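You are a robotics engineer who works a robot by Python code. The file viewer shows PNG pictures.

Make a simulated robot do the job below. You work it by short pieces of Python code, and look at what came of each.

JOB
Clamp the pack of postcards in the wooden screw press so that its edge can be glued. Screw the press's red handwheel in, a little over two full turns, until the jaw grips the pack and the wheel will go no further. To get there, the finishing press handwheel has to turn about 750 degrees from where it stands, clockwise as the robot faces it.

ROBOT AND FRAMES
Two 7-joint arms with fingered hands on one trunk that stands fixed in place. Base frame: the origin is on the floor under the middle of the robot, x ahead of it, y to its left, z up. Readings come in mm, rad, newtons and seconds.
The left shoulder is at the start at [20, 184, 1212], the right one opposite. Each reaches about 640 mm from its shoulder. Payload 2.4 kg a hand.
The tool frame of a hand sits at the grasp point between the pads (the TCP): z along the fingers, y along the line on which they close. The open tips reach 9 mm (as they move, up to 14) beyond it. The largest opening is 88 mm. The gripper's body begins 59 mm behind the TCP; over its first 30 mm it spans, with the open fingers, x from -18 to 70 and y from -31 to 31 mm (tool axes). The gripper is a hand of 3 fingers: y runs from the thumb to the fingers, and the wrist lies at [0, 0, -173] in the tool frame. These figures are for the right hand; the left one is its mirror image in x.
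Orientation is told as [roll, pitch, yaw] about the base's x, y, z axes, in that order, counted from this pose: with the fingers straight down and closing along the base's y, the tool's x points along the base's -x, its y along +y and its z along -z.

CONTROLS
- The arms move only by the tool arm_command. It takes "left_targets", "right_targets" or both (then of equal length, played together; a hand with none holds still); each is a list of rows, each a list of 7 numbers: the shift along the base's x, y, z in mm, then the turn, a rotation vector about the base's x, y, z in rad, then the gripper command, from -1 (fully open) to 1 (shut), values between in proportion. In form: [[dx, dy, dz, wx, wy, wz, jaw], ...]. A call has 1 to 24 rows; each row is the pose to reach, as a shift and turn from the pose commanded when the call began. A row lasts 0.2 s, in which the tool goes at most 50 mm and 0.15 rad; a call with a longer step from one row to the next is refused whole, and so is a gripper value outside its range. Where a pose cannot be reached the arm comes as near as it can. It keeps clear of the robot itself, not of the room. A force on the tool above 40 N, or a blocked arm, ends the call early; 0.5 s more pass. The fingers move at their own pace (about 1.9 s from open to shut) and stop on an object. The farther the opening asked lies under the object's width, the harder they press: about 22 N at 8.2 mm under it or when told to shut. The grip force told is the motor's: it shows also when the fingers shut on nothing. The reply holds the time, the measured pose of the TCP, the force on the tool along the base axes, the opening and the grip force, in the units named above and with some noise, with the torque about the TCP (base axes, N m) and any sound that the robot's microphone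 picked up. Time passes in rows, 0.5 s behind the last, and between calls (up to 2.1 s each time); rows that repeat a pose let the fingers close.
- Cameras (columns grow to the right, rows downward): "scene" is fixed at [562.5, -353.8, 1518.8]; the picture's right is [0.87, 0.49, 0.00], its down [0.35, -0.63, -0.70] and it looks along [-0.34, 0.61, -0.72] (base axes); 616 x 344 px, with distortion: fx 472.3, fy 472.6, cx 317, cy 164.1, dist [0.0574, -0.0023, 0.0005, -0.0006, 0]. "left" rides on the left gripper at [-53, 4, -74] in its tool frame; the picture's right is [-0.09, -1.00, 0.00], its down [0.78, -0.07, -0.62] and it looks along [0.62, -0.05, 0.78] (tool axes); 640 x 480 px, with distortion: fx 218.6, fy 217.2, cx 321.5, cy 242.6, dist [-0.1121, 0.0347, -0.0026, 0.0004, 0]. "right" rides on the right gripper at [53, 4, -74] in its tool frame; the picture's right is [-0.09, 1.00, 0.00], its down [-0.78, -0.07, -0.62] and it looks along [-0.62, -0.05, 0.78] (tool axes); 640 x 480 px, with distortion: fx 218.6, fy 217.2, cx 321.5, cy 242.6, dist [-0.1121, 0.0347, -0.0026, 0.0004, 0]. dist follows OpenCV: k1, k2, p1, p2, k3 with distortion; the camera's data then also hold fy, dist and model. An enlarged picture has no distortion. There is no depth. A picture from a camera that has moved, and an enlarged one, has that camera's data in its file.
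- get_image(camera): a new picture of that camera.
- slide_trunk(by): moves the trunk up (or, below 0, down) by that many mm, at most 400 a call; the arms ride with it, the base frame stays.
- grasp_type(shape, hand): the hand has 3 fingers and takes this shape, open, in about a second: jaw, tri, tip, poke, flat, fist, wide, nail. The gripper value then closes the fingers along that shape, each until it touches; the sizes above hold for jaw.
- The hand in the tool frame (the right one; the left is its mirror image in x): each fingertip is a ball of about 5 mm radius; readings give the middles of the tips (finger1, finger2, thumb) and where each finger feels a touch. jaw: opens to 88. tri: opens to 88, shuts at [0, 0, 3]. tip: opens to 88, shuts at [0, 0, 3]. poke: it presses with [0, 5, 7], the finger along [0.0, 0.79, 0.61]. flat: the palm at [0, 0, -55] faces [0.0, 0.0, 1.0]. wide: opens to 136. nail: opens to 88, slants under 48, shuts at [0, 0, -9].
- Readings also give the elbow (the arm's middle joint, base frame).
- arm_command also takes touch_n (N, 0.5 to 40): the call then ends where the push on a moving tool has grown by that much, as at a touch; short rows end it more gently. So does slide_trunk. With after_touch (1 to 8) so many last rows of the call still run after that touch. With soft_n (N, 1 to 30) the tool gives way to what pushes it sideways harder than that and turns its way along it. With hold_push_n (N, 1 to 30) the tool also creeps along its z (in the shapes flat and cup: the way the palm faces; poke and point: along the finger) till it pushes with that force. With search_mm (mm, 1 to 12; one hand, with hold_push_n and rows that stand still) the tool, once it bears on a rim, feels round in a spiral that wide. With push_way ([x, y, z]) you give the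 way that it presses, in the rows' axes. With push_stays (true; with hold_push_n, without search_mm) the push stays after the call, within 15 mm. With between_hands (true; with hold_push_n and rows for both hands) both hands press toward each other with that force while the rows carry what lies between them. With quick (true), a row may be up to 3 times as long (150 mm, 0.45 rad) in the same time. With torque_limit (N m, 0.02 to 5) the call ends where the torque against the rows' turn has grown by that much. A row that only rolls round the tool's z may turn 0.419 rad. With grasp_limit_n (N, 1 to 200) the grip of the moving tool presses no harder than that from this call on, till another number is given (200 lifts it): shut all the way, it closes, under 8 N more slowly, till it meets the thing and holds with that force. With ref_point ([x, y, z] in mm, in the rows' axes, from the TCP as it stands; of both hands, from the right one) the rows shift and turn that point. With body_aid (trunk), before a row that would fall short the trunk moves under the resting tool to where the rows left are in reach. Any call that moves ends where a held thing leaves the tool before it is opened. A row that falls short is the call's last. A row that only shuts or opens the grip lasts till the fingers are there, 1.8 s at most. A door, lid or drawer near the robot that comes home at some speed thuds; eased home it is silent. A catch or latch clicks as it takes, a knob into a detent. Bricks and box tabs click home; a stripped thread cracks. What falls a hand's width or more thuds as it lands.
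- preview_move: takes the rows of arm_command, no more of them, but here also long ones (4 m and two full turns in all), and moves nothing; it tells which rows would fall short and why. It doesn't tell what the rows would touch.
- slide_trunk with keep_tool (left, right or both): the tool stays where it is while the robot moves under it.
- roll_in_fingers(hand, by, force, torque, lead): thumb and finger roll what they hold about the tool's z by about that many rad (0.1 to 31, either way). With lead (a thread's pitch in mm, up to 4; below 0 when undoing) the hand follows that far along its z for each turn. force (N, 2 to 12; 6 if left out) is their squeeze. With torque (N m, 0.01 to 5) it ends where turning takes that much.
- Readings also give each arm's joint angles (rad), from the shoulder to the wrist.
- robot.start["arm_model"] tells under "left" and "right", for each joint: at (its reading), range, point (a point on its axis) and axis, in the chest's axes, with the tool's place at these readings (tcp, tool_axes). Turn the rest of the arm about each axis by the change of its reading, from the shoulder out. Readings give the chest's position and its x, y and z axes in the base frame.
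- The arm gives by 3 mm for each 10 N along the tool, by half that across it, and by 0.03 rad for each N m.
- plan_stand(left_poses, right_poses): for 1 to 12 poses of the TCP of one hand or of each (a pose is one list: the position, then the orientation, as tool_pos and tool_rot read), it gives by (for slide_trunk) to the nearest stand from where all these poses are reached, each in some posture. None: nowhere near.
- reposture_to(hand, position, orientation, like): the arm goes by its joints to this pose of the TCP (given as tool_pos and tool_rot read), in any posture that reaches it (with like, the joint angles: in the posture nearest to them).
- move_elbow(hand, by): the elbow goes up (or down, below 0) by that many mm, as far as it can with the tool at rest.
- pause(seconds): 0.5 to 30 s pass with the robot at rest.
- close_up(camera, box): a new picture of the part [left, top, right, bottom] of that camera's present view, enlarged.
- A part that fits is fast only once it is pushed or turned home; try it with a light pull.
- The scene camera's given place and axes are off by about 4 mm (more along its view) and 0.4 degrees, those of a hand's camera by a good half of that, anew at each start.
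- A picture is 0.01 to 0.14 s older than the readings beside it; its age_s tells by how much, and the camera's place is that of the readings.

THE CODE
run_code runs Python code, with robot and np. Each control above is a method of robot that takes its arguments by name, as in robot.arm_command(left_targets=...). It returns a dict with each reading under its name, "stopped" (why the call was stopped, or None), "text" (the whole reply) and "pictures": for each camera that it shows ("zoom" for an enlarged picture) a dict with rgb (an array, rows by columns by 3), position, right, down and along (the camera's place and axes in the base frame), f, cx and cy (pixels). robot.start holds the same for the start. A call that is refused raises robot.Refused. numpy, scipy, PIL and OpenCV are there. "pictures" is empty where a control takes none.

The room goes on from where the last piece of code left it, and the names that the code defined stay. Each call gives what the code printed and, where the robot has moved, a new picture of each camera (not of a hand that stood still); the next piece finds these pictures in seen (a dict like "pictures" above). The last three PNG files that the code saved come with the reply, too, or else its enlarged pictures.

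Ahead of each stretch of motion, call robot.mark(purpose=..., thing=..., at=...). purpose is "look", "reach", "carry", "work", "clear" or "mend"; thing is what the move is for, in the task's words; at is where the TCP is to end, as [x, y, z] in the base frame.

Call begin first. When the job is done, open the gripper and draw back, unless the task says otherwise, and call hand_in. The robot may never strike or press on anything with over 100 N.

Request:
begin()

```text
The code runs in /workdir/runs/start0.
time_s: 0.0
left_tool_pos: [310.2, 178.9, 1111.5]
left_tool_rot: [-0.001, 0.001, 0.002]
left_force: [-0.1, -0.6, -0.3]
left_wrist_torque: [-0.03, 0.01, 0.0]
left_opening: 87.8
left_gripper_force: 0.0
left_shape: jaw
left_fingertips: [[-7.7, 49.3, 3.2], [8.1, 48.8, 3.0], [0.3, -49.4, 2.8]]
left_joint angles: [2.749, -0.124, -0.07, 1.962, 0.197, -0.801, 1.415]
left_elbow: [133.0, 155.3, 1418.2]
right_tool_pos: [317.3, -72.5, 1134.3]
right_tool_rot: [0.001, -0.001, 0.001]
right_force: [-0.9, 0.4, 0.5]
right_wrist_torque: [0.01, 0.02, -0.06]
right_opening: 88.1
right_gripper_force: 0.1
right_shape: jaw
right_fingertips: [[8.7, 49.2, 3.5], [-8.4, 49.2, 4.2], [-0.1, -50.3, 3.3]]
right_joint angles: [2.62, 0.093, 0.565, 1.773, -0.41, -0.997, -0.871]
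right_elbow: [160.3, -191.7, 1407.5]
trunk travel left (down, up): [-425.0, 405.0]
chest position: [0.5, 0.1, 1211.3]
chest axes: [[1.0, 0.0002, -0.0002], [-0.0002, 1.0, 0.0], [0.0002, 0.0, 1.0]]
at 0 s; pictures: scene, right, left
```

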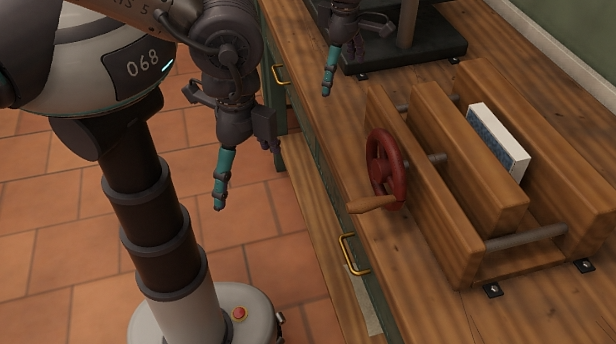

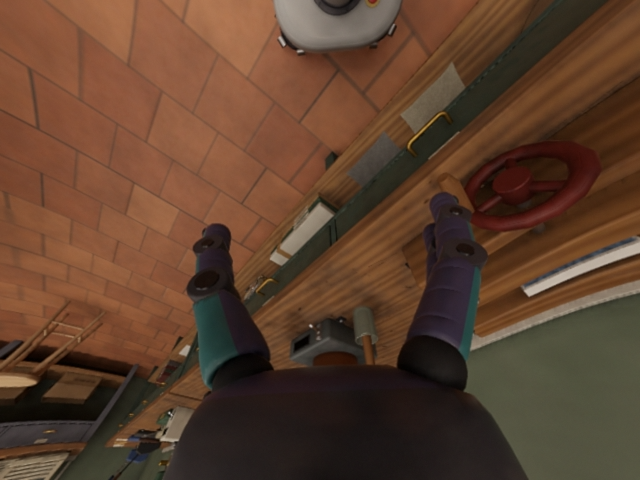

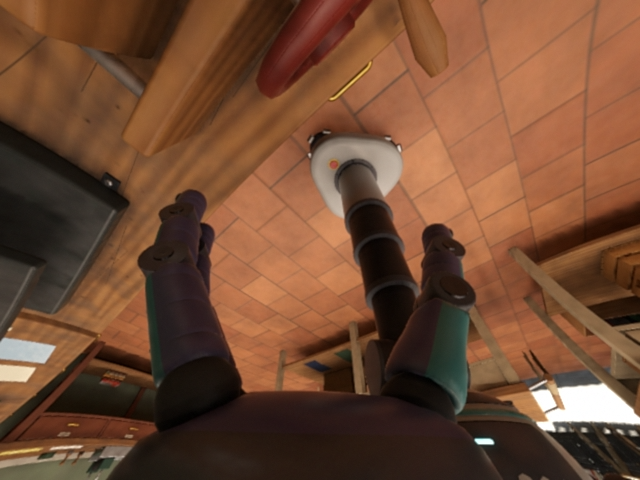

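```python
import numpy as np, cv2, json
from PIL import Image
S=robot.start
print(S.keys())
for k,v in S['pictures'].items():
    print(k,{a:(b if a!='rgb' else b.shape) for a,b in v.items()})
print(json.dumps(S['arm_model'],default=lambda o:np.array(o).tolist()))
z1=robot.close_up(camera='scene',box=[330,110,450,230])
z2=robot.close_up(camera='right',box=[420,120,620,270])
z3=robot.close_up(camera='scene',box=[330,40,616,310])
for z in (z1,z2,z3):
    print({a:(b if a!='rgb' else b.shape) for a,b in z['pictures']['zoom'].items()})
```

```text
dict_keys(['stopped', 'text', 'time_s', 'left_tool_pos', 'left_tool_rot', 'left_force', 'left_wrist_torque', 'left_opening', 'left_gripper_force', 'left_shape', 'left_fingertips', 'left_joint angles', 'left_elbow', 'right_tool_pos', 'right_tool_rot', 'right_force', 'right_wrist_torque', 'right_opening', 'right_gripper_force', 'right_shape', 'right_fingertips', 'right_joint angles', 'right_elbow', 'trunk travel left (down, up)', 'chest position', 'chest axes', 'pictures', 'arm_model'])
scene {'position': array([ 562.5, -353.8, 1518.8]), 'right': array([0.8742, 0.4856, 0.    ]), 'down': array([ 0.3477, -0.6259, -0.6982]), 'along': array([-0.339 ,  0.6103, -0.7159]), 'f': 472.3, 'cx': 317.0, 'cy': 164.1, 'fy': 472.6, 'dist': array([ 0.0574, -0.0023,  0.0005, -0.0006,  0.    ]), 'model': 'radial', 'age_s': 0.025, 'rgb': (344, 616, 3)}
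right {'position': array([ 265.2,  -67.5, 1209.6]), 'right': array([8.350e-02, 9.965e-01, 4.000e-04]), 'down': array([ 0.7804, -0.0656,  0.6218]), 'along': array([ 0.6196, -0.0516, -0.7833]), 'f': 218.6, 'cx': 321.5, 'cy': 242.6, 'fy': 217.2, 'dist': array([-0.1121,  0.0347, -0.0026,  0.0004,  0.    ]), 'model': 'radial', 'age_s': 0.045, 'rgb': (480, 640, 3)}
left {'position': array([ 363.5,  183.2, 1187.3]), 'right': array([ 8.510e-02, -9.964e-01,  4.000e-04]), 'down': array([-0.78  , -0.0664,  0.6221]), 'along': array([-0.6199, -0.0533, -0.7829]), 'f': 218.6, 'cx': 321.5, 'cy': 242.6, 'fy': 217.2, 'dist': array([-0.1121,  0.0347, -0.0026,  0.0004,  0.    ]), 'model': 'radial', 'age_s': 0.052, 'rgb': (480, 640, 3)}
{"left": {"at": [2.74889, -0.12409, -0.06964, 1.96245, 0.19722, -0.8018, 1.41564], "range": [[-1.15192, 2.96706], [-0.40143, 2.56563], [-2.56563, 2.56563], [0.03491, 2.51327], [-2.86234, 2.86234], [-2.00713, 2.00713], [-3.00197, 3.00197]], "point": [[19.7, 123.2, 0.2], [19.7, 184.3, 0.2], [46.9, 175.4, 66.0], [134.7, 156.5, 209.8], [203.3, 162.0, 179.1], [310.0, 178.7, 74.7], [310.0, 178.7, 19.7]], "axis": [[0.0, -1.0, 0.0], [-0.924, 0.0, 0.3824], [-0.3794, 0.1238, -0.9169], [-0.0171, 0.9899, 0.1408], [-0.7102, -0.1111, 0.6952], [0.1546, -0.988, 0.0], [-0.0003, 0.0, 1.0]], "slides": [false, false, false, false, false, false, false], "tcp": [310.0, 178.7, -98.3], "tool_axes": [[-1.0, -0.0002, -0.0003], [-0.0002, 1.0, 0.0], [0.0003, 0.0, -1.0]]}, "right": {"at": [2.61991, 0.09233, 0.56566, 1.77291, -0.41033, -0.99571, -0.87109], "range": [[-1.15192, 2.96706], [-0.40143, 2.56563], [-2.56563, 2.56563], [0.03491, 2.51327], [-2.86234, 2.86234], [-2.00713, 2.00713], [-3.00197, 3.00197]], "point": [[19.7, -123.2, 0.2], [19.7, -184.3, 0.2], [55.3, -191.0, 62.2], [158.2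, -192.4, 196.9], [220.2, -153.7, 178.7], [316.6, -72.5, 97.1], [316.6, -72.4, 42.1]], "axis": [[0.0, -1.0, 0.0], [0.8671, 0.0, -0.4981], [0.496, -0.0923, 0.8634], [-0.426, 0.8406, 0.3345], [0.6418, 0.5413, -0.5432], [0.645, -0.7642, 0.0005], [0.0009, 0.0001, -1.0]], "slides": [false, false, false, false, false, false, false], "tcp": [316.7, -72.4, -76.0], "tool_axes": [[-1.0, -0.0013, -0.0009], [-0.0013, 1.0, 0.0001], [0.0009, 0.0001, -1.0]]}}
{'position': array([ 562.5, -353.8, 1518.8]), 'right': array([0.8742, 0.4856, 0.    ]), 'down': array([ 0.3477, -0.6259, -0.6982]), 'along': array([-0.339 ,  0.6103, -0.7159]), 'f': 1365.5, 'cx': 97.7, 'cy': 156.1, 'age_s': 0.025, 'rgb': (346, 616, 3)}
{'position': array([ 265.2,  -67.5, 1209.6]), 'right': array([8.350e-02, 9.965e-01, 4.000e-04]), 'down': array([ 0.7804, -0.0656,  0.6218]), 'along': array([ 0.6196, -0.0516, -0.7833]), 'f': 628.7, 'cx': -290.3, 'cy': 387.5, 'age_s': 0.045, 'rgb': (480, 640, 3)}
{'position': array([ 562.5, -353.8, 1518.8]), 'right': array([0.8742, 0.4856, 0.    ]), 'down': array([ 0.3477, -0.6259, -0.6982]), 'along': array([-0.339 ,  0.6103, -0.7159]), 'f': 609.5, 'cx': 205.7, 'cy': 159.4, 'age_s': 0.025, 'rgb': (346, 616, 3)}
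at 0 s; pictures: 002_zoom.png, 003_zoom.png, 004_zoom.png
```

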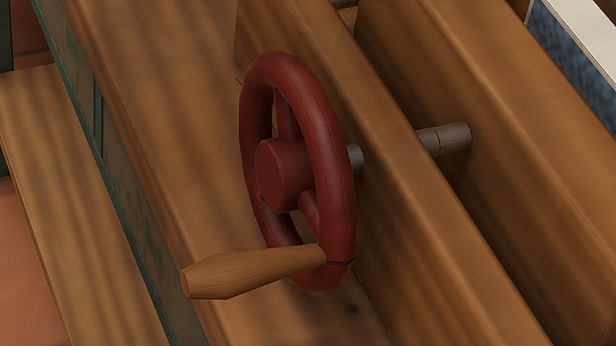

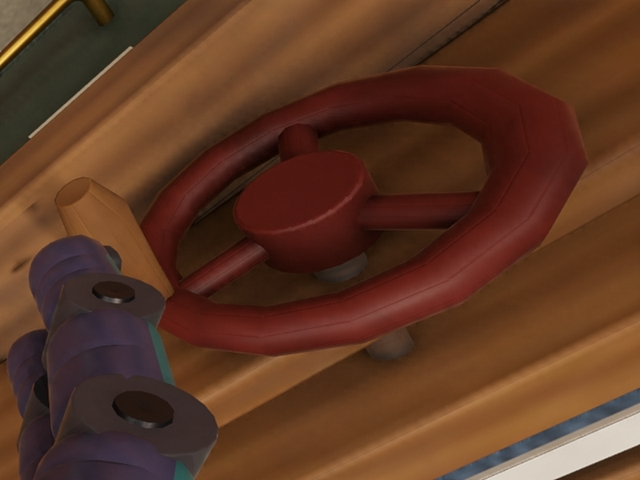

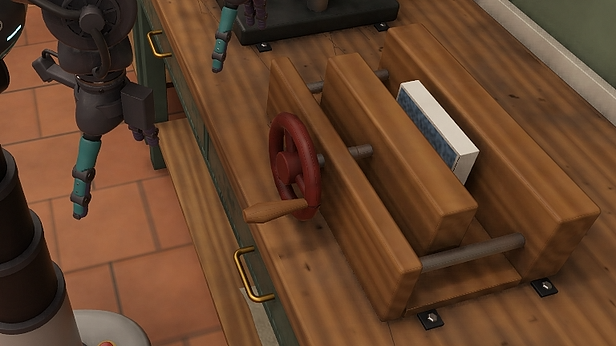

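```python
Z={}
Z['s1']=z1['pictures']['zoom'];Z['r1']=z2['pictures']['zoom'];Z['s2']=z3['pictures']['zoom']
Z['l1']=robot.close_up(camera='left',box=[240,0,460,130])['pictures']['zoom']
Z['s3']=robot.close_up(camera='scene',box=[335,150,420,220])['pictures']['zoom']
Z['r2']=robot.close_up(camera='right',box=[380,80,640,350])['pictures']['zoom']
for k,v in Z.items():
    Image.fromarray(v['rgb']).save(f'z_{k}.png')
import os
for k in ['l1','s3','r2']:
    im=Image.fromarray(Z[k]['rgb']); im=im.resize((im.width*2,im.height*2),Image.LANCZOS); im.save(f'big_{k}.png')
    print(k,{a:(b if a!='rgb' else b.shape) for a,b in Z[k].items()})
```

```text
l1 {'position': array([ 363.5,  183.2, 1187.3]), 'right': array([ 8.510e-02, -9.964e-01,  4.000e-04]), 'down': array([-0.78  , -0.0664,  0.6221]), 'along': array([-0.6199, -0.0533, -0.7829]), 'f': 583.5, 'cx': 237.9, 'cy': 749.8, 'age_s': 0.052, 'rgb': (480, 640, 3)}
s3 {'position': array([ 562.5, -353.8, 1518.8]), 'right': array([0.8742, 0.4856, 0.    ]), 'down': array([ 0.3477, -0.6259, -0.6982]), 'along': array([-0.339 ,  0.6103, -0.7159]), 'f': 2342.7, 'cx': 8.6, 'cy': 69.7, 'age_s': 0.025, 'rgb': (346, 616, 3)}
r2 {'position': array([ 265.2,  -67.5, 1209.6]), 'right': array([8.350e-02, 9.965e-01, 4.000e-04]), 'down': array([ 0.7804, -0.0656,  0.6218]), 'along': array([ 0.6196, -0.0516, -0.7833]), 'f': 353.2, 'cx': -2.8, 'cy': 287.5, 'age_s': 0.045, 'rgb': (480, 640, 3)}
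at 0 s; pictures: big_l1.png, big_s3.png, big_r2.png
```

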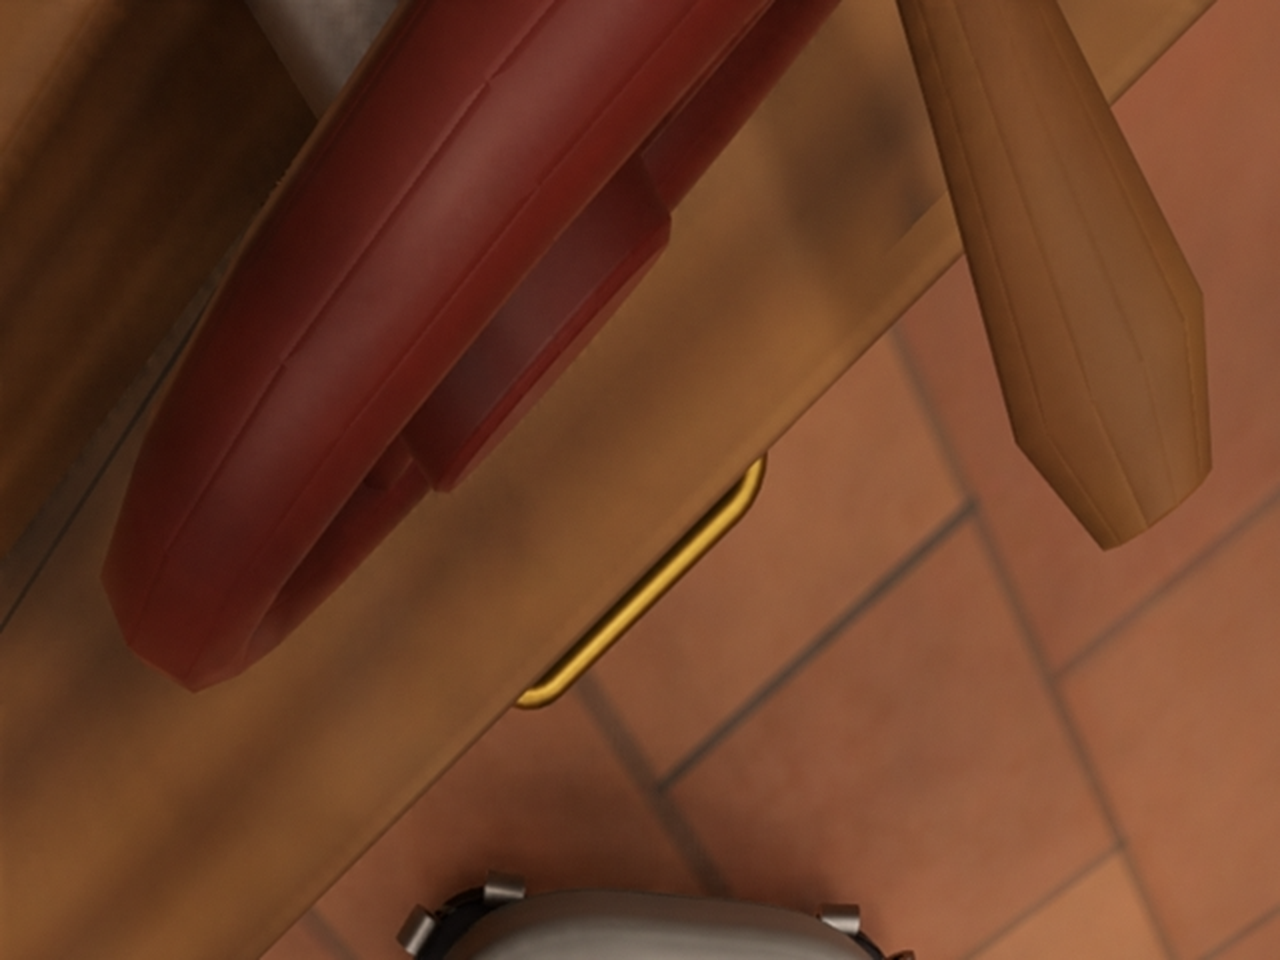

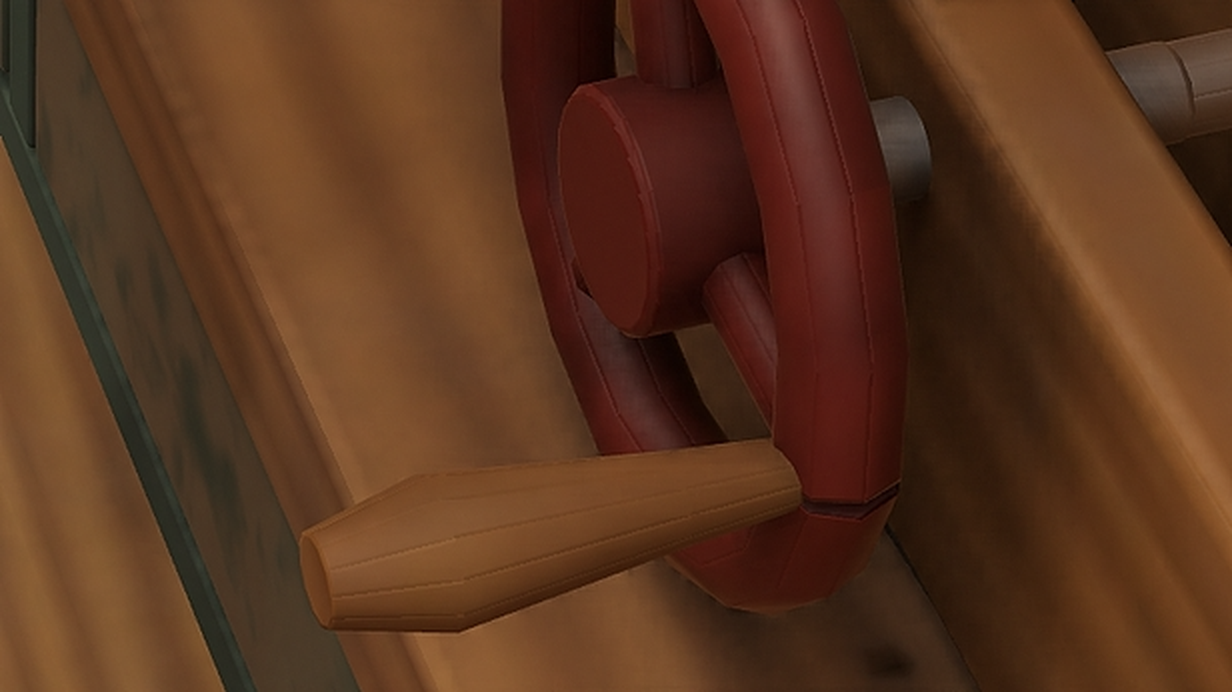

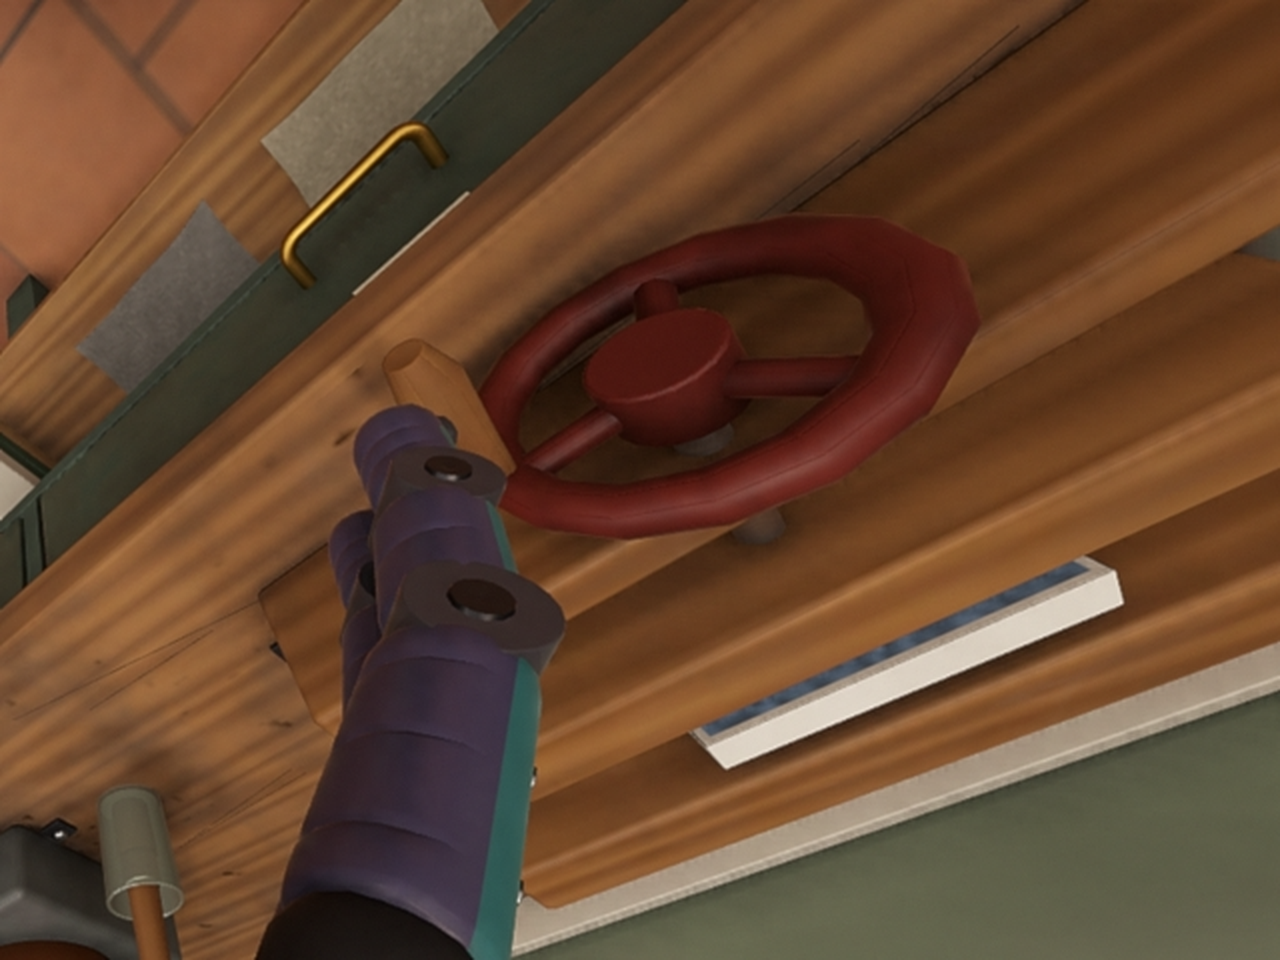

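```python
def ray(c,u,v):
    if 'dist' in c:
        K=np.array([[c['f'],0,c['cx']],[0,c.get('fy',c['f']),c['cy']],[0,0,1.]])
        x,y=cv2.undistortPoints(np.array([[[u,v]]],float),K,np.array(c['dist']))[0,0]
    else:
        x=(u-c['cx'])/c['f'];y=(v-c['cy'])/c['f']
    d=x*c['right']+y*c['down']+c['along']
    return np.array(c['position']),d/np.linalg.norm(d)
def proj(c,P):
    P=np.atleast_2d(P)-c['position']
    X=np.stack([P@c['right'],P@c['down'],P@c['along']],1)
    if 'dist' in c:
        K=np.array([[c['f'],0,c['cx']],[0,c.get('fy',c['f']),c['cy']],[0,0,1.]])
        return cv2.projectPoints(X,np.zeros(3),np.zeros(3),K,np.array(c['dist']))[0][:,0]
    return np.stack([c['f']*X[:,0]/X[:,2]+c['cx'],c['f']*X[:,1]/X[:,2]+c['cy']],1)
def tri(obs):
    A=np.zeros((3,3));b=np.zeros(3);R=[]
    for c,u,v in obs:
        o,d=ray(c,u,v);M=np.eye(3)-np.outer(d,d);A+=M;b+=M@o;R.append((o,M))
    P=np.linalg.solve(A,b)
    return P,[round(float(np.linalg.norm(M@(P-o))),1) for o,M in R]
np.set_printoptions(precision=3,suppress=True)
hub=tri([(Z['s3'],303.5,105),(Z['r1'],300,193),(Z['l1'],278,180)]);print('hub',hub)
print('hub2',tri([(Z['s3'],303.5,105),(Z['r1'],300,193)]))
tip=tri([(Z['s3'],158,289),(Z['r1'],75,192),(Z['l1'],579,254)]);print('tip',tip)
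print('base',tri([(Z['s3'],393,241),(Z['r1'],165,288)]))
print('screw at jaw',tri([(Z['s1'],467,135),(Z['r1'],391,346)]))
print('pack corners',tri([(Z['s2'],478,151),(Z['r2'],364,384)]),tri([(Z['s2'],418,80),(Z['r2'],561,301)]))
print('pack corners',tri([(Z['s2'],460,155),(Z['r2'],355,373)]),tri([(Z['s2'],401,84),(Z['r2'],557,285)]))
```

```text
hub (array([387.364, 172.525, 946.54 ]), [4.0, 2.9, 1.9])
hub2 (array([386.277, 169.87 , 948.908]), [3.2, 3.2])
tip (array([379.372,  76.838, 946.302]), [3.1, 2.9, 1.1])
base (array([433.875, 136.475, 940.115]), [3.2, 3.2])
screw at jaw (array([474.417, 258.749, 946.695]), [2.0, 2.0])
pack corners (array([597.449, 279.429, 986.677]), [2.3, 2.3]) (array([494.143, 380.638, 987.06 ]), [1.1, 1.1])
pack corners (array([579.638, 262.438, 985.639]), [2.1, 2.1]) (array([475.683, 361.496, 986.862]), [1.7, 1.7])
at 0 s; pictures: none, as the robot has not moved
```

```python
def zoom(cam,box,name,scale=2):
    c=robot.close_up(camera=cam,box=box)['pictures']['zoom'];Z[name]=c
    im=Image.fromarray(c['rgb']); im=im.resize((im.width*scale,im.height*scale),Image.LANCZOS); im.save(f'big_{name}.png')
    return c
zoom('scene',[420,170,616,310],'s4')
zoom('scene',[350,50,540,200],'s5')
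zoom('left',[60,0,300,200],'l2');
```

```text
at 0 s; pictures: big_s4.png, big_s5.png, big_l2.png
```

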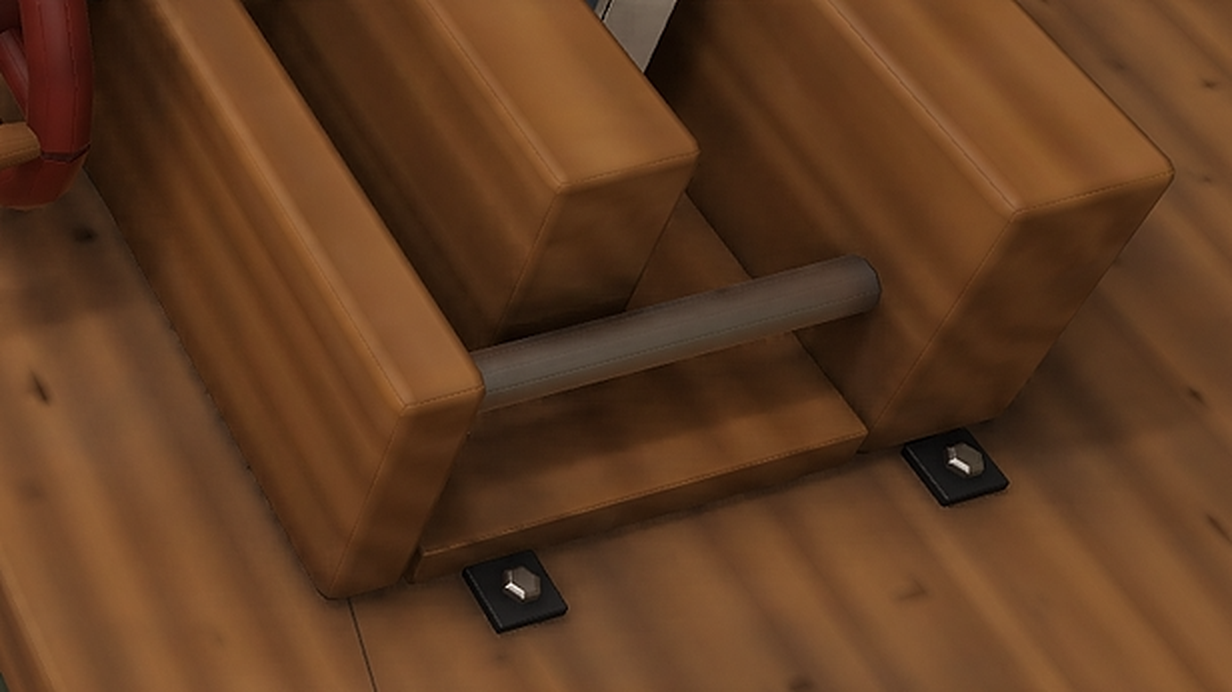

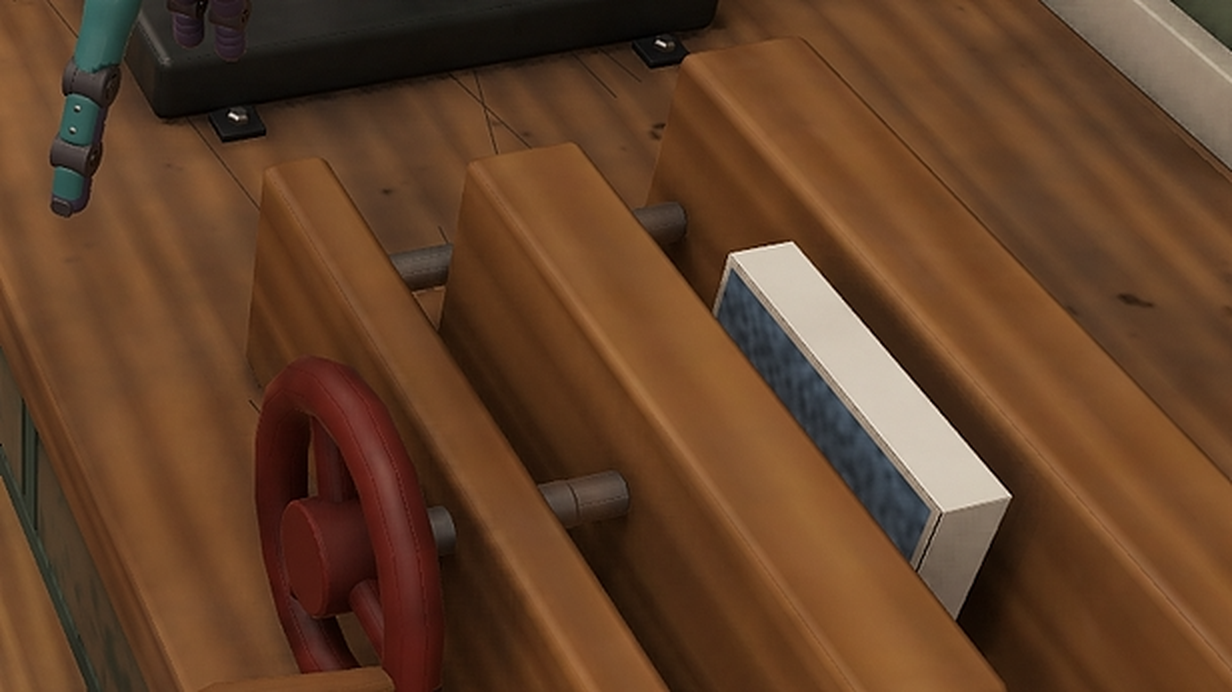

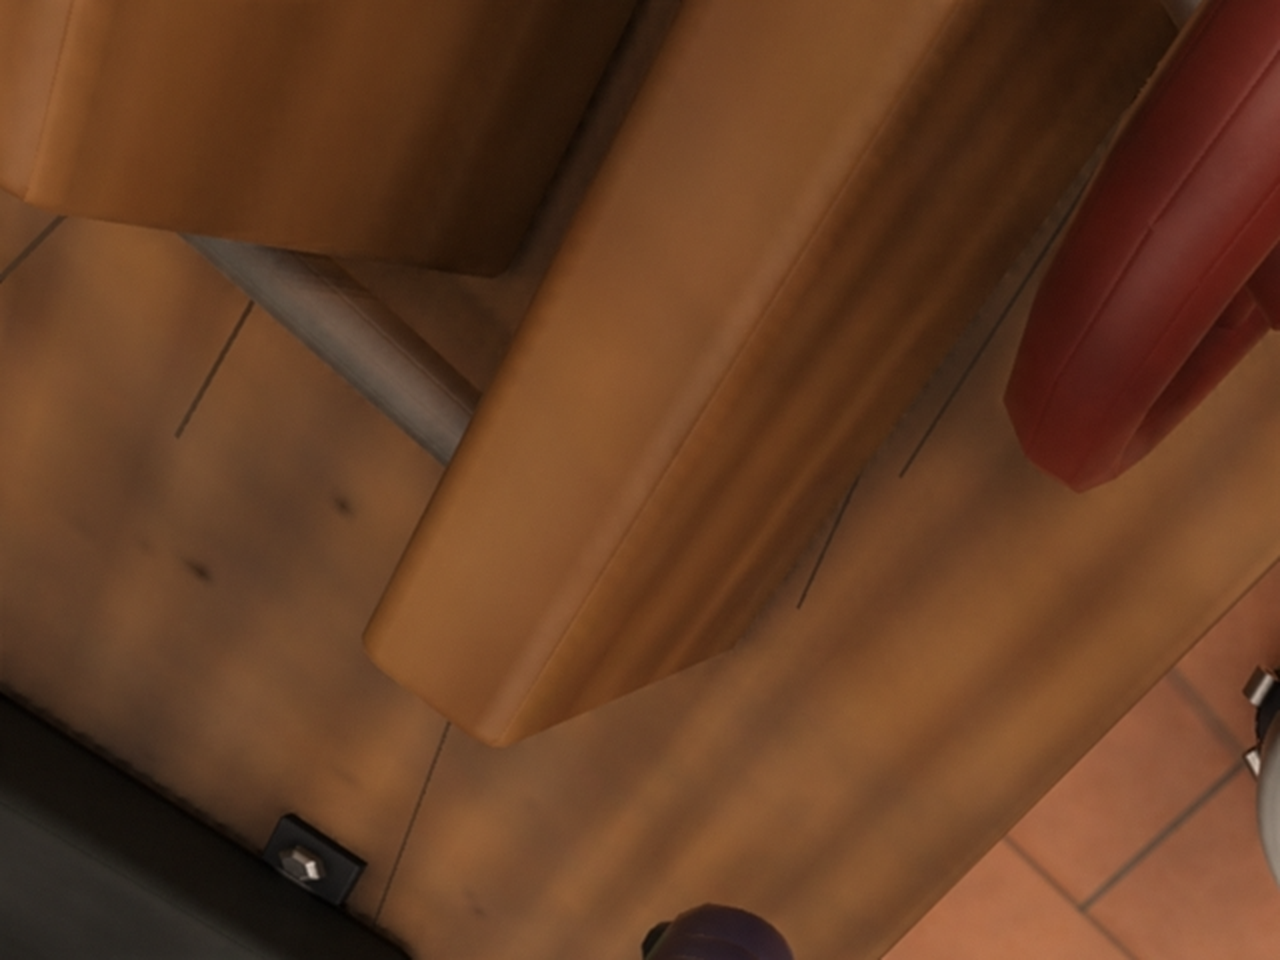

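```python
def B(n,u,v): return (Z[n],(u+.5)/2-.5,(v+.5)/2-.5)
def onz(o,z):
    p,d=ray(*o);return p+d*(z-p[2])/d[2]
def ang(a,b): d=b-a;return np.degrees(np.arctan2(d[1],d[0]))
print('bolt',tri([B('s5',237,117),B('l2',300,864)]))
c=tri([B('s5',268,168),B('l2',497,742)]);print('cheek corner',c)
print('jaw corner',tri([B('s5',473,163),B('l2',25,200)]))
print('cheek bottom',tri([B('s5',247,360),B('l2',735,648)]))
zt=c[0][2]
A1=onz(B('s5',268,168),zt);A2=onz(B('s4',405,408),zt);print(A1,A2,ang(A2,A1)-90)
A1=onz(B('s5',473,163),zt);A2=onz(B('s4',560,188),zt);print(A1,A2,ang(A2,A1)-90)
A1=onz(B('s5',687,57),zt);A2=onz(B('s4',1016,213),zt);print(A1,A2,ang(A2,A1)-90)
A1=onz(B('l2',365,635),zt);A2=onz(B('l2',682,0),zt);print(A1,A2,ang(A2,A1)-90)
A1=onz(B('l2',525,717),zt);A2=onz(B('l2',955,10),zt);print(A1,A2,ang(A2,A1)-90)
A1=onz(B('r2',1116,572),987);A2=onz(B('r2',708,746),987);print(A1,A2,ang(A2,A1)-90)
A1=onz(B('r2',1123,602),987);A2=onz(B('r2',728,768),987);print(A1,A2,ang(A2,A1)-90)
for zb in (840,860):
    A1=onz(B('l1',262,958),zb);A2=onz(B('l1',1213,2),zb);print('bench edge',A1,A2,ang(A2,A1)-90)
    A1=onz(B('r2',690,0),zb);A2=onz(B('r2',0,600),zb);print('bench edge lower r',A1,A2,ang(A2,A1)-90)
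a=np.array([np.cos(np.pi/4),np.sin(np.pi/4),0])
for n,o in [('cheek front',B('s4',405,408)),('cheek back',B('s4',484,390)),('jaw front',B('s4',560,188)),('jaw back',B('s4',698,152)),('back front',B('s4',1016,213))]:
    P=onz(o,zt);print(n,P,(P-hub[0])@a)
for n,o in [('pack f',B('s5',941,514)),('pack b',B('s5',1011,496))]:
    P=onz(o,987);print(n,P,(P-hub[0])@a)
```

```text
bolt (array([173.417, 588.703, 805.757]), [2.1, 2.1])
cheek corner (array([280.834, 369.413, 951.291]), [2.1, 2.1])
jaw corner (array([368.017, 376.32 , 983.939]), [3.8, 3.8])
cheek bottom (array([282.636, 361.078, 848.71 ]), [1.9, 1.9])
[278.797 368.976 951.291] [567.029  83.142 951.291] 45.23934904464312
[354.732 415.266 951.291] [585.626 185.408 951.291] 45.128806326409745
[411.114 539.161 951.291] [709.986 243.274 951.291] 45.28745737082434
[304.052 389.108 951.291] [405.104 288.627 951.291] 45.16237810064749
[289.225 360.887 951.291] [407.805 244.576 951.291] 45.5535478545049
[477.178 366.011 987.   ] [579.06  262.634 987.   ] 44.58266854114879
[494.51  383.167 987.   ] [598.651 282.559 987.   ] 45.988459862680486
bench edge [274.987 235.205 840.   ] [459.069  52.063 840.   ] 45.146488834820474
bench edge lower r [284.111 214.083 840.   ] [579.262 -90.15  840.   ] 44.13194545425361
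bench edge [280.084 232.211 860.   ] [453.565  59.614 860.   ] 45.146488834820474
bench edge lower r [283.087 198.846 860.   ] [562.267 -88.924 860.   ] 44.13194545425361
cheek front [567.029  83.142 951.291] 63.83855181454916
cheek back [585.066 100.147 951.291] 88.61734542396347
jaw front [585.626 185.408 951.291] 149.30130001429413
jaw back [619.791 220.914 951.291] 198.56639661572046
back front [709.986 243.274 951.291] 278.15441540183963
pack f [579.683 256.127 987.   ] 195.10508958492227
pack b [598.722 276.655 987.   ] 223.08352116202744
at 0 s; pictures: none, as the robot has not moved
```

```python
psi=np.radians(45.2)
a=np.array([np.cos(psi),np.sin(psi),0]);e=np.array([np.sin(psi),-np.cos(psi),0]);up=np.array([0,0,1.])
def loc(P): d=P-hub[0];return np.array([d@a,d@e,d@up])
for zt in (975,980,987):
  print(zt)
  for n,o in [('cheek front',B('s4',405,408)),('cheek front far',B('s5',268,168)),('cheek front far L',B('l2',497,742)),('cheek back',B('s4',484,390)),('jaw front',B('s4',560,188)),('jaw front far',B('s5',473,163)),('jaw L',B('l2',25,200)),('jaw back',B('s4',698,152)),('back front',B('s4',1016,213)),('pack f',B('s5',941,514)),('pack b',B('s5',1011,496)),('pack f far',B('s5',729,257))]:
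    print('  ',n,loc(onz(o,zt)))
# bench height: bottom of cheek lies under top corner
for zb in (840,850,860,870): print(zb,loc(onz(B('s4',330,598),zb)),loc(onz(B('l2',735,648),zb)),loc(onz(B('l1',262,958),zb)))
def redmask(c):
    im=cv2.GaussianBlur(c['rgb'],(0,0),0.8).astype(float)
    r,g,b=im[...,0],im[...,1],im[...,2]
    return ((r>1.25*g)&((g-b)<0.17*(r-b))&(r>25)).astype(np.uint8)
ims=[]
for k in ['s1','r1','l1']:
    m=redmask(Z[k]);o=Z[k]['rgb'].copy();o[m>0]=(0,255,0);Image.fromarray(o).save(f'm_{k}.png')
```

```text
975
   cheek front [ 50.088 203.195  28.46 ]
   cheek front far [  49.821 -185.776   28.46 ]
   cheek front far L [  58.822 -194.292   28.46 ]
   cheek back [ 73.829 203.977  28.46 ]
   jaw front [132.178 146.79   28.46 ]
   jaw front far [ 132.566 -165.401   28.46 ]
   jaw L [ 142.063 -164.778   28.46 ]
   jaw back [179.388 146.047  28.46 ]
   back front [255.49  192.275  28.46 ]
   pack f [204.875  68.133  28.46 ]
   pack b [233.488  67.155  28.46 ]
   pack f far [203.947 -80.388  28.46 ]
980
   cheek front [ 47.328 205.88   33.46 ]
   cheek front far [  47.064 -179.515   33.46 ]
   cheek front far L [  57.219 -190.292   33.46 ]
   cheek back [ 70.851 206.655  33.46 ]
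   jaw front [128.663 149.993  33.46 ]
   jaw front far [ 129.048 -159.327   33.46 ]
   jaw L [ 138.499 -161.473   33.46 ]
   jaw back [175.439 149.257  33.46 ]
   back front [250.842 195.06   33.46 ]
   pack f [200.692  72.059  33.46 ]
   pack b [229.042  71.09   33.46 ]
   pack f far [199.773 -75.097  33.46 ]
987
   cheek front [ 43.465 209.638  40.46 ]
   cheek front far [  43.204 -170.75    40.46 ]
   cheek front far L [  54.975 -184.693   40.46 ]
   cheek back [ 66.682 210.403  40.46 ]
   jaw front [123.743 154.477  40.46 ]
   jaw front far [ 124.122 -150.824   40.46 ]
   jaw L [ 133.511 -156.846   40.46 ]
   jaw back [169.911 153.75   40.46 ]
   back front [244.334 198.959  40.46 ]
   pack f [194.836  77.555  40.46 ]
   pack b [222.817  76.6    40.46 ]
   pack f far [193.929 -67.688  40.46 ]
840 [  66.096  188.564 -106.54 ] [  63.491 -210.975 -106.54 ] [ -34.709 -123.906 -106.54 ]
850 [ 61.439 193.081 -96.54 ] [  61.396 -205.605  -96.54 ] [ -33.976 -121.043  -96.54 ]
860 [ 56.781 197.597 -86.54 ] [  59.302 -200.234  -86.54 ] [ -33.242 -118.179  -86.54 ]
870 [ 52.124 202.114 -76.54 ] [  57.208 -194.864  -76.54 ] [ -32.509 -115.316  -76.54 ]
at 0 s; pictures: m_s1.png, m_r1.png, m_l1.png
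```

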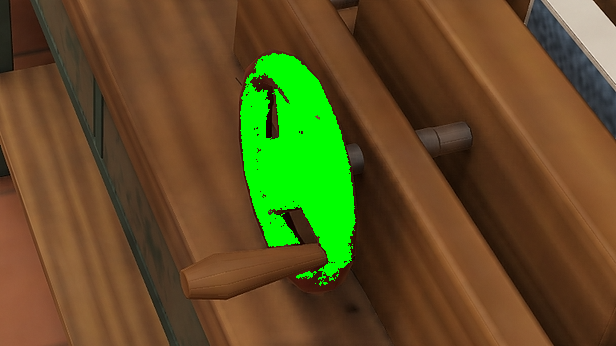

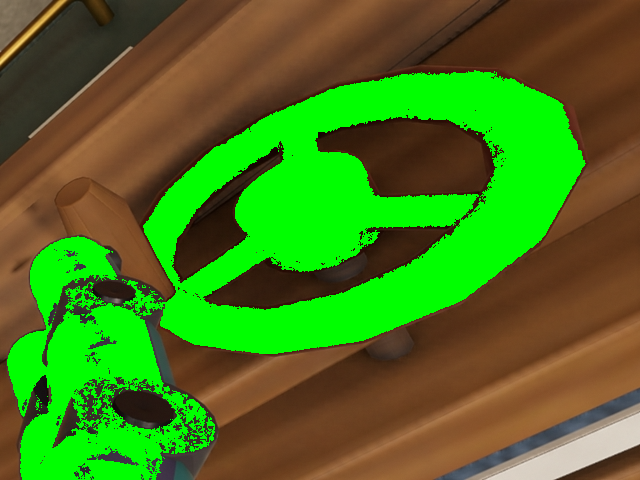

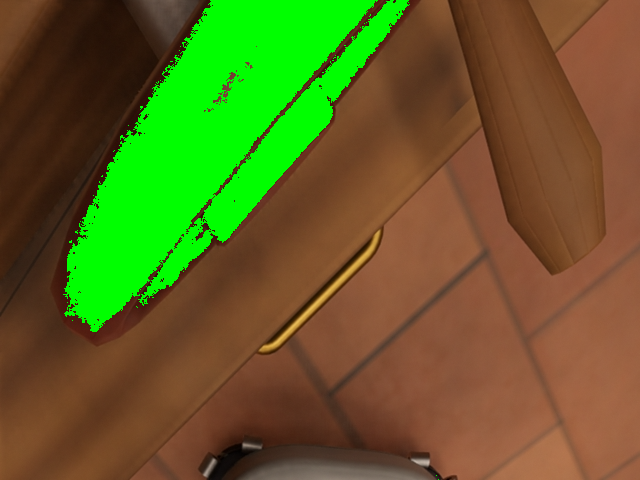

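```python
from scipy.optimize import least_squares
from scipy.spatial.transform import Rotation as Rot
def big(n,pts): return [(n,(u+.5)/2-.5,(v+.5)/2-.5) for u,v in pts]
def sm(n,pts): return [(n,u,v) for u,v in pts]
rim=sm('r1',[(427,66),(500,70),(563,102),(586,162),(543,241),(463,301),(366,341),(272,355),(196,345),(143,221),(167,186),(213,146),(272,113),(345,85)])+\
    big('r2',[(770,275),(865,300),(862,358),(760,441),(690,472),(610,484),(560,482),(520,428),(560,368),(700,285)])+\
    big('s3',[(502,70),(519,203),(553,342),(600,452),(733,608),(775,612),(825,600),(870,560),(903,480),(908,348),(891,185),(848,10),(775,430),(760,200),(700,5),(615,50)])+\
    sm('s1',[(271,51),(290,54),(246,70),(239,108),(322,86)])+\
    big('l1',[(102,577),(150,420),(250,240),(400,2),(195,692),(125,645),(400,425),(640,150),(770,2),(840,2),(670,208),(425,495),(262,655)])
hubpts=big('s3',[(583,84),(562,130),(558,180),(575,260),(632,334),(655,270),(648,190),(622,115)])+sm('r1',[(235,213),(250,182),(290,159),(335,151),(360,160),(365,178),(335,213),(290,231),(255,233)])+big('l1',[(440,492),(668,243),(560,372)])
hand=big('s3',[(420,476),(600,456),(770,437),(462,631),(630,570),(790,513),(303,533),(330,628)])+big('l1',[(897,2),(955,225),(1015,440),(1105,549),(1211,466),(1203,293),(1057,2),(1130,148)])+sm('r1',[(124,198),(148,243),(171,288),(68,233),(55,203),(90,178)])
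tips=[('s3',)+B('s3',316,579)[1:],('r1',74,192)]
th=np.linspace(0,2*np.pi,1441)
def camk(n): return {'s':0,'r':1,'l':2}[n[0]]
def cray(x,n,u,v):
    k=camk(n);o,d=ray(Z[n],u,v);q=x[14+6*k:20+6*k]
    return o+q[:3],Rot.from_rotvec(q[3:]).apply(d)
def res(x,show=False):
    C=x[:3];R,r,off,rh,Rh,phi,tipa,wa,rw,rt,rb=x[3:14]
    out=[]
    circ=C+off*a+R*(np.outer(np.cos(th),e)+np.outer(np.sin(th),up))
    for p in rim:
        o,d=cray(x,*p);w=circ-o;out.append((np.linalg.norm(w-np.outer(w@d,d),axis=1).min()-r)/0.6)
    for p in hubpts:
        o,d=cray(x,*p);P=o+d*((C-o)@a)/(d@a);out.append((np.linalg.norm(P-C)-rh)*abs(d@a)**.5/0.6)
    H=C+Rh*(np.cos(phi)*e+np.sin(phi)*up)
    s=np.linspace(tipa,8,400);rr=np.interp(s,[tipa,wa,8],[rt,rw,rb])
    for p in hand:
        o,d=cray(x,*p)
        # distance of ray to each disc of the profile
        tt=np.linspace(0,2*np.pi,48,endpoint=False);best=1e9
        n=np.cross(d,a);n/=np.linalg.norm(n);m=np.cross(n,a)
        dist=abs((H-o)@n)
        t=((H-o)@m)/(d@m);sa=(o+t*d-H)@a
        out.append((dist-np.interp(sa,[tipa,wa,8],[rt,rw,rb]))/0.4)
    for p in tips:
        o,d=cray(x,*p);w=H+tipa*a-o;out+=list((w-(w@d)*d)/0.4)
    for k in range(3):
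        q=x[14+6*k:20+6*k];sc=1 if k==0 else .6
        out+=list(q[:3]/(2.6*sc))+list(q[3:]/np.radians(.25*sc))
    return np.array(out)
x0=np.r_[hub[0],62,9,15,19,62,0,-73,-55,12,7.5,6.5,np.zeros(18)]
sol=least_squares(res,x0,loss='soft_l1',x_scale=np.r_[np.ones(8),.02,np.ones(5),[1,1,1,.002,.002,.002]*3],diff_step=None)
x=sol.x;print(x[:14]);print(x[14:].reshape(3,6));print(res(x).round(1))
cov=np.linalg.pinv(sol.jac.T@sol.jac);print(np.sqrt(np.diag(cov))[:14])
```

```text
[387.656 174.478 950.184  61.248  10.219  15.403  21.723  61.544  -0.004
 -72.46  -53.486  12.745   7.607   5.567]
[[-0.733  1.536 -0.77   0.009 -0.001 -0.003]
 [-0.056 -0.627  4.882 -0.     0.     0.001]
 [ 0.311  0.111 -1.963  0.    -0.     0.   ]]
[  0.8   0.5  -0.3   0.2  -0.   -0.2  -0.   -0.4  -0.5  -0.4   0.5   0.1
  -1.5  -1.8  -0.4  -0.7   0.5   2.2   0.5   0.9  -1.8  -0.3   2.5  -1.8
   0.    0.1   0.6  -0.3   0.7  -0.2   0.3   0.9   1.1  -0.6  -0.3   1.1
   0.1  -0.   -0.2  -0.1  -0.   -1.    1.6  -0.2  -0.8   0.8   0.2  -0.1
   0.7   0.2  -0.3 -16.3 -13.9 -10.5   1.4   0.3   0.9  -0.1   0.5  -0.9
   1.1   1.1  -1.   -0.5   1.8   2.4  -0.8   0.2  -1.   -1.3  -0.8   0.
   0.8   0.    0.2   0.5   0.7   0.4  -0.6   0.3   1.2   0.4   0.4   0.8
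   0.2  -0.2  -0.5   0.4   0.1  -0.5  -0.2   0.2  -0.3  -0.1   0.5  -1.
  -2.3  -0.6   0.3   0.4   0.4  -0.3  -0.4   0.4  -0.3   0.   -0.3   0.6
  -0.3   2.1  -0.3  -0.6  -0.   -0.4   3.1  -0.2   0.1   0.4   0.2   0.1
  -1.3   0.2  -0.1   0.2]
[1.241 1.508 3.755 0.403 0.134 0.235 0.304 0.567 0.013 0.701 1.297 0.206
 0.189 0.285]
at 0 s; pictures: none, as the robot has not moved
```

```python
rim=[p for i,p in enumerate(rim) if i not in (51,52,53)]
sol=least_squares(res,x,loss='soft_l1',x_scale=np.r_[np.ones(8),.02,np.ones(5),[1,1,1,.002,.002,.002]*3])
x=sol.x;print(x[:14]);print(x[14:].reshape(3,6))
cov=np.linalg.pinv(sol.jac.T@sol.jac);print(np.sqrt(np.diag(cov))[:14])
C=x[:3].copy();Rh=x[7]
# arm model
AM=S['arm_model']['right']
def fk(q,AM=AM,chest=np.array(S['chest position'])):
    Rm=np.eye(3);t=np.zeros(3);pts=[]
    for i in range(7):
        p=np.array(AM['point'][i]);ax=np.array(AM['axis'][i]);ax=ax/np.linalg.norm(ax)
        pts.append(Rm@p+t+chest)
        Ri=Rot.from_rotvec(ax*(q[i]-AM['at'][i])).as_matrix()
        t=Rm@(p-Ri@p)+t;Rm=Rm@Ri
    T=np.array(AM['tool_axes']).T
    return Rm@np.array(AM['tcp'])+t+chest,Rm@T,np.array(pts)
R0=np.diag([-1.,1,-1])
def rpy2R(r): return Rot.from_euler('xyz',r).as_matrix()@R0
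def R2rpy(Rm): return Rot.from_matrix(Rm@R0.T).as_euler('xyz')
def toolR(roll,pitch=0):
    # z along the axis; roll=0: tool x up ; roll>0 clockwise as faced
    z=a;xx=up;y=np.cross(z,xx);M=np.stack([xx,y,z],1)
    return Rot.from_rotvec(-e*pitch).as_matrix()@Rot.from_rotvec(a*roll).as_matrix()@M
Rs=rpy2R(S['right_tool_rot'])
for roll in (-180,-135,-90,-60,-30,0,30,60,90,135):
    print(roll,toolR(np.radians(roll))[:,0],np.degrees(Rot.from_matrix(toolR(np.radians(roll))@Rs.T).magnitude()))
```

```text
[387.841 174.834 949.244  61.357  10.279  15.267  21.749  61.694  -0.003
 -72.65  -53.668  12.778   7.619   5.574]
[[-0.391  1.343 -0.552  0.009 -0.001 -0.003]
 [-0.084 -0.77   4.518 -0.001  0.     0.001]
 [ 0.226  0.264 -2.24   0.001 -0.001  0.001]]
[1.245 1.562 3.987 0.411 0.133 0.234 0.303 0.577 0.013 0.707 1.32  0.209
 0.197 0.281]
-180 [-0.  0. -1.] 98.40219940778476
-135 [-0.502  0.498 -0.707] 89.91906048517603
-90 [-0.71   0.705  0.   ] 98.30023151795145
-60 [-0.615  0.61   0.5  ] 111.62302163011503
-30 [-0.355  0.352  0.866] 128.87933882683612
0 [0. 0. 1.] 148.48077395065278
30 [ 0.355 -0.352  0.866] 169.30070294145202
60 [ 0.615 -0.61   0.5  ] 169.50146706119057
90 [ 0.71  -0.705  0.   ] 148.67428654414
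135 [ 0.502 -0.498 -0.707] 120.03559834460181
at 0 s; pictures: none, as the robot has not moved
```

```python
P0=np.array(S['right_tool_pos'])
def circ(C,th,ax,R=None): 
    R=Rh if R is None else R
    return C+ax*a+R*(np.cos(th)*e-np.sin(th)*up)   # th clockwise from 3 o'clock
def row(P,Rm,j,P0,R0_): return list(map(float,np.r_[P-P0,Rot.from_matrix(Rm@R0_.T).as_rotvec(),j]))
for roll in (-120,-90,-60,-30):
    Rg=toolR(np.radians(roll))
    rows=[row(circ(C,0,-115),Rg,-0.3,P0,Rs),row(circ(C,0,-48),Rg,-0.3,P0,Rs)]+[row(circ(C,np.radians(t),-48),Rg,-0.3,P0,Rs) for t in range(20,421,20)]
    r=robot.preview_move(right_targets=rows);print(roll,r['text'])
rng=np.array(AM['range'])
def ik(P,Rm,q0,w=0.02,qn=None):
    qn=q0 if qn is None else qn
    def f(q):
        p,R_,_=fk(q);return np.r_[(p-P),200*Rot.from_matrix(R_@Rm.T).as_rotvec(),w*100*(q-qn)]
    s=least_squares(f,np.clip(q0,rng[:,0]+.011,rng[:,1]-.011),bounds=(rng[:,0]+.01,rng[:,1]-.01));return s.x,np.linalg.norm(s.fun[:6])
from scipy.spatial.transform import Slerp
for roll in (-120,-90,-60,-30):
    Rg=toolR(np.radians(roll));q=np.array(AM['at'])
    sl=Slerp([0,1],Rot.from_matrix([Rs,Rg]))
    for s in np.linspace(0,1,15):
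        q,er=ik(P0+(circ(C,0,-115)-P0)*s,sl(s).as_matrix(),q)
    print(roll,'pre',q,er,fk(q)[2][3])
    for t in range(0,361,90):
        q,er=ik(circ(C,np.radians(t),-48),Rg,q);print('   ',t,q,round(er,1),fk(q)[2][3])
```

```text
-120 every row is in reach
right fingertips at the last pose, as now bent (base frame): [[356.0, 144.0, 935.0], [366.0, 134.0, 943.0], [395.0, 104.0, 854.0]]
-90 every row is in reach
right fingertips at the last pose, as now bent (base frame): [[373.0, 128.0, 946.0], [384.0, 116.0, 946.0], [378.0, 121.0, 847.0]]
-60 every row is in reach
right fingertips at the last pose, as now bent (base frame): [[391.0, 110.0, 943.0], [401.0, 100.0, 935.0], [360.0, 139.0, 854.0]]
-30 every row is in reach
right fingertips at the last pose, as now bent (base frame): [[406.0, 95.0, 928.0], [411.0, 89.0, 915.0], [347.0, 152.0, 872.0]]
-120 pre [ 1.435 -0.09   0.366  1.636 -0.692  1.479 -0.942] 0.009327104765750506 [ 252.19  -153.356 1155.211]
    0 [ 1.385 -0.203  0.424  1.291 -0.635  1.232 -0.84 ] 0.0 [ 244.041 -125.478 1145.271]
    90 [ 1.035 -0.354  0.385  0.906 -0.645  1.187 -0.876] 0.0 [ 197.83   -91.979 1077.776]
    180 [ 1.23  -0.391  0.609  1.311 -0.503  1.305 -1.194] 0.0 [ 216.095  -79.084 1119.225]
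    270 [ 1.533 -0.193  0.682  1.623 -0.492  1.277 -1.162] 0.0 [ 250.932 -122.036 1182.573]
    360 [ 1.35  -0.136  0.524  1.291 -0.713  1.181 -0.908] 0.0 [ 244.879 -138.85  1138.003]
-90 pre [ 1.288  0.167  0.675  1.636 -0.924  1.248 -0.643] 0.01071969147504233 [ 243.696 -207.936 1125.335]
    0 [ 1.255 -0.006  0.744  1.291 -0.872  1.058 -0.519] 0.0 [ 241.582 -164.962 1118.989]
    90 [ 0.951 -0.22   0.7    0.906 -0.921  1.068 -0.484] 0.0 [ 195.596 -115.435 1061.68 ]
    180 [ 1.105 -0.255  0.819  1.311 -0.689  1.196 -0.839] 0.0 [ 214.793 -105.345 1093.798]
    270 [ 1.377 -0.038  0.89   1.623 -0.626  1.151 -0.852] 0.0 [ 250.927 -154.812 1149.537]
    360 [ 1.249  0.     0.757  1.291 -0.88   1.05  -0.527] 0.0 [ 241.194 -166.311 1117.798]
-60 pre [ 1.046  0.367  1.053  1.636 -1.128  0.965 -0.31 ] 0.014220457069435444 [ 214.129 -248.94  1084.464]
    0 [ 1.056  0.143  1.112  1.291 -1.104  0.833 -0.177] 0.0 [ 223.543 -195.118 1083.163]
    90 [ 0.822 -0.113  1.039  0.906 -1.218  0.911 -0.064] 0.0 [ 183.505 -134.749 1041.724]
    180 [ 0.907 -0.12   1.112  1.311 -0.915  1.012 -0.514] 0.0 [ 198.007 -132.323 1057.776]
    270 [ 1.138  0.104  1.184  1.623 -0.76   0.96  -0.592] 0.0 [ 234.466 -184.898 1101.83 ]
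    360 [ 1.078  0.132  1.074  1.291 -1.081  0.857 -0.161] 0.0 [ 225.963 -192.845 1086.902]
-30 pre [ 0.496  0.441  1.808  1.637 -1.426  0.436 -0.031] 0.06432880792031696 [ 133.876 -263.279 1014.619]
    0 [ 0.637  0.194  1.786  1.291 -1.517  0.398  0.148] 0.0 [ 167.354 -205.378 1022.199]
    90 [ 0.574 -0.047  1.58   0.906 -1.744  0.636  0.424] 0.1 [ 149.696 -146.868 1012.064]
    180 [ 0.54  -0.041  1.61   1.311 -1.247  0.654 -0.246] 0.1 [ 143.513 -148.241 1007.935]
    270 [ 0.763  0.166  1.628  1.623 -0.853  0.662 -0.454] 0.0 [ 187.479 -198.022 1038.976]
    360 [ 0.812  0.208  1.508  1.292 -1.333  0.582  0.204] 0.1 [ 192.976 -207.978 1045.606]
at 0 s; pictures: scene
```

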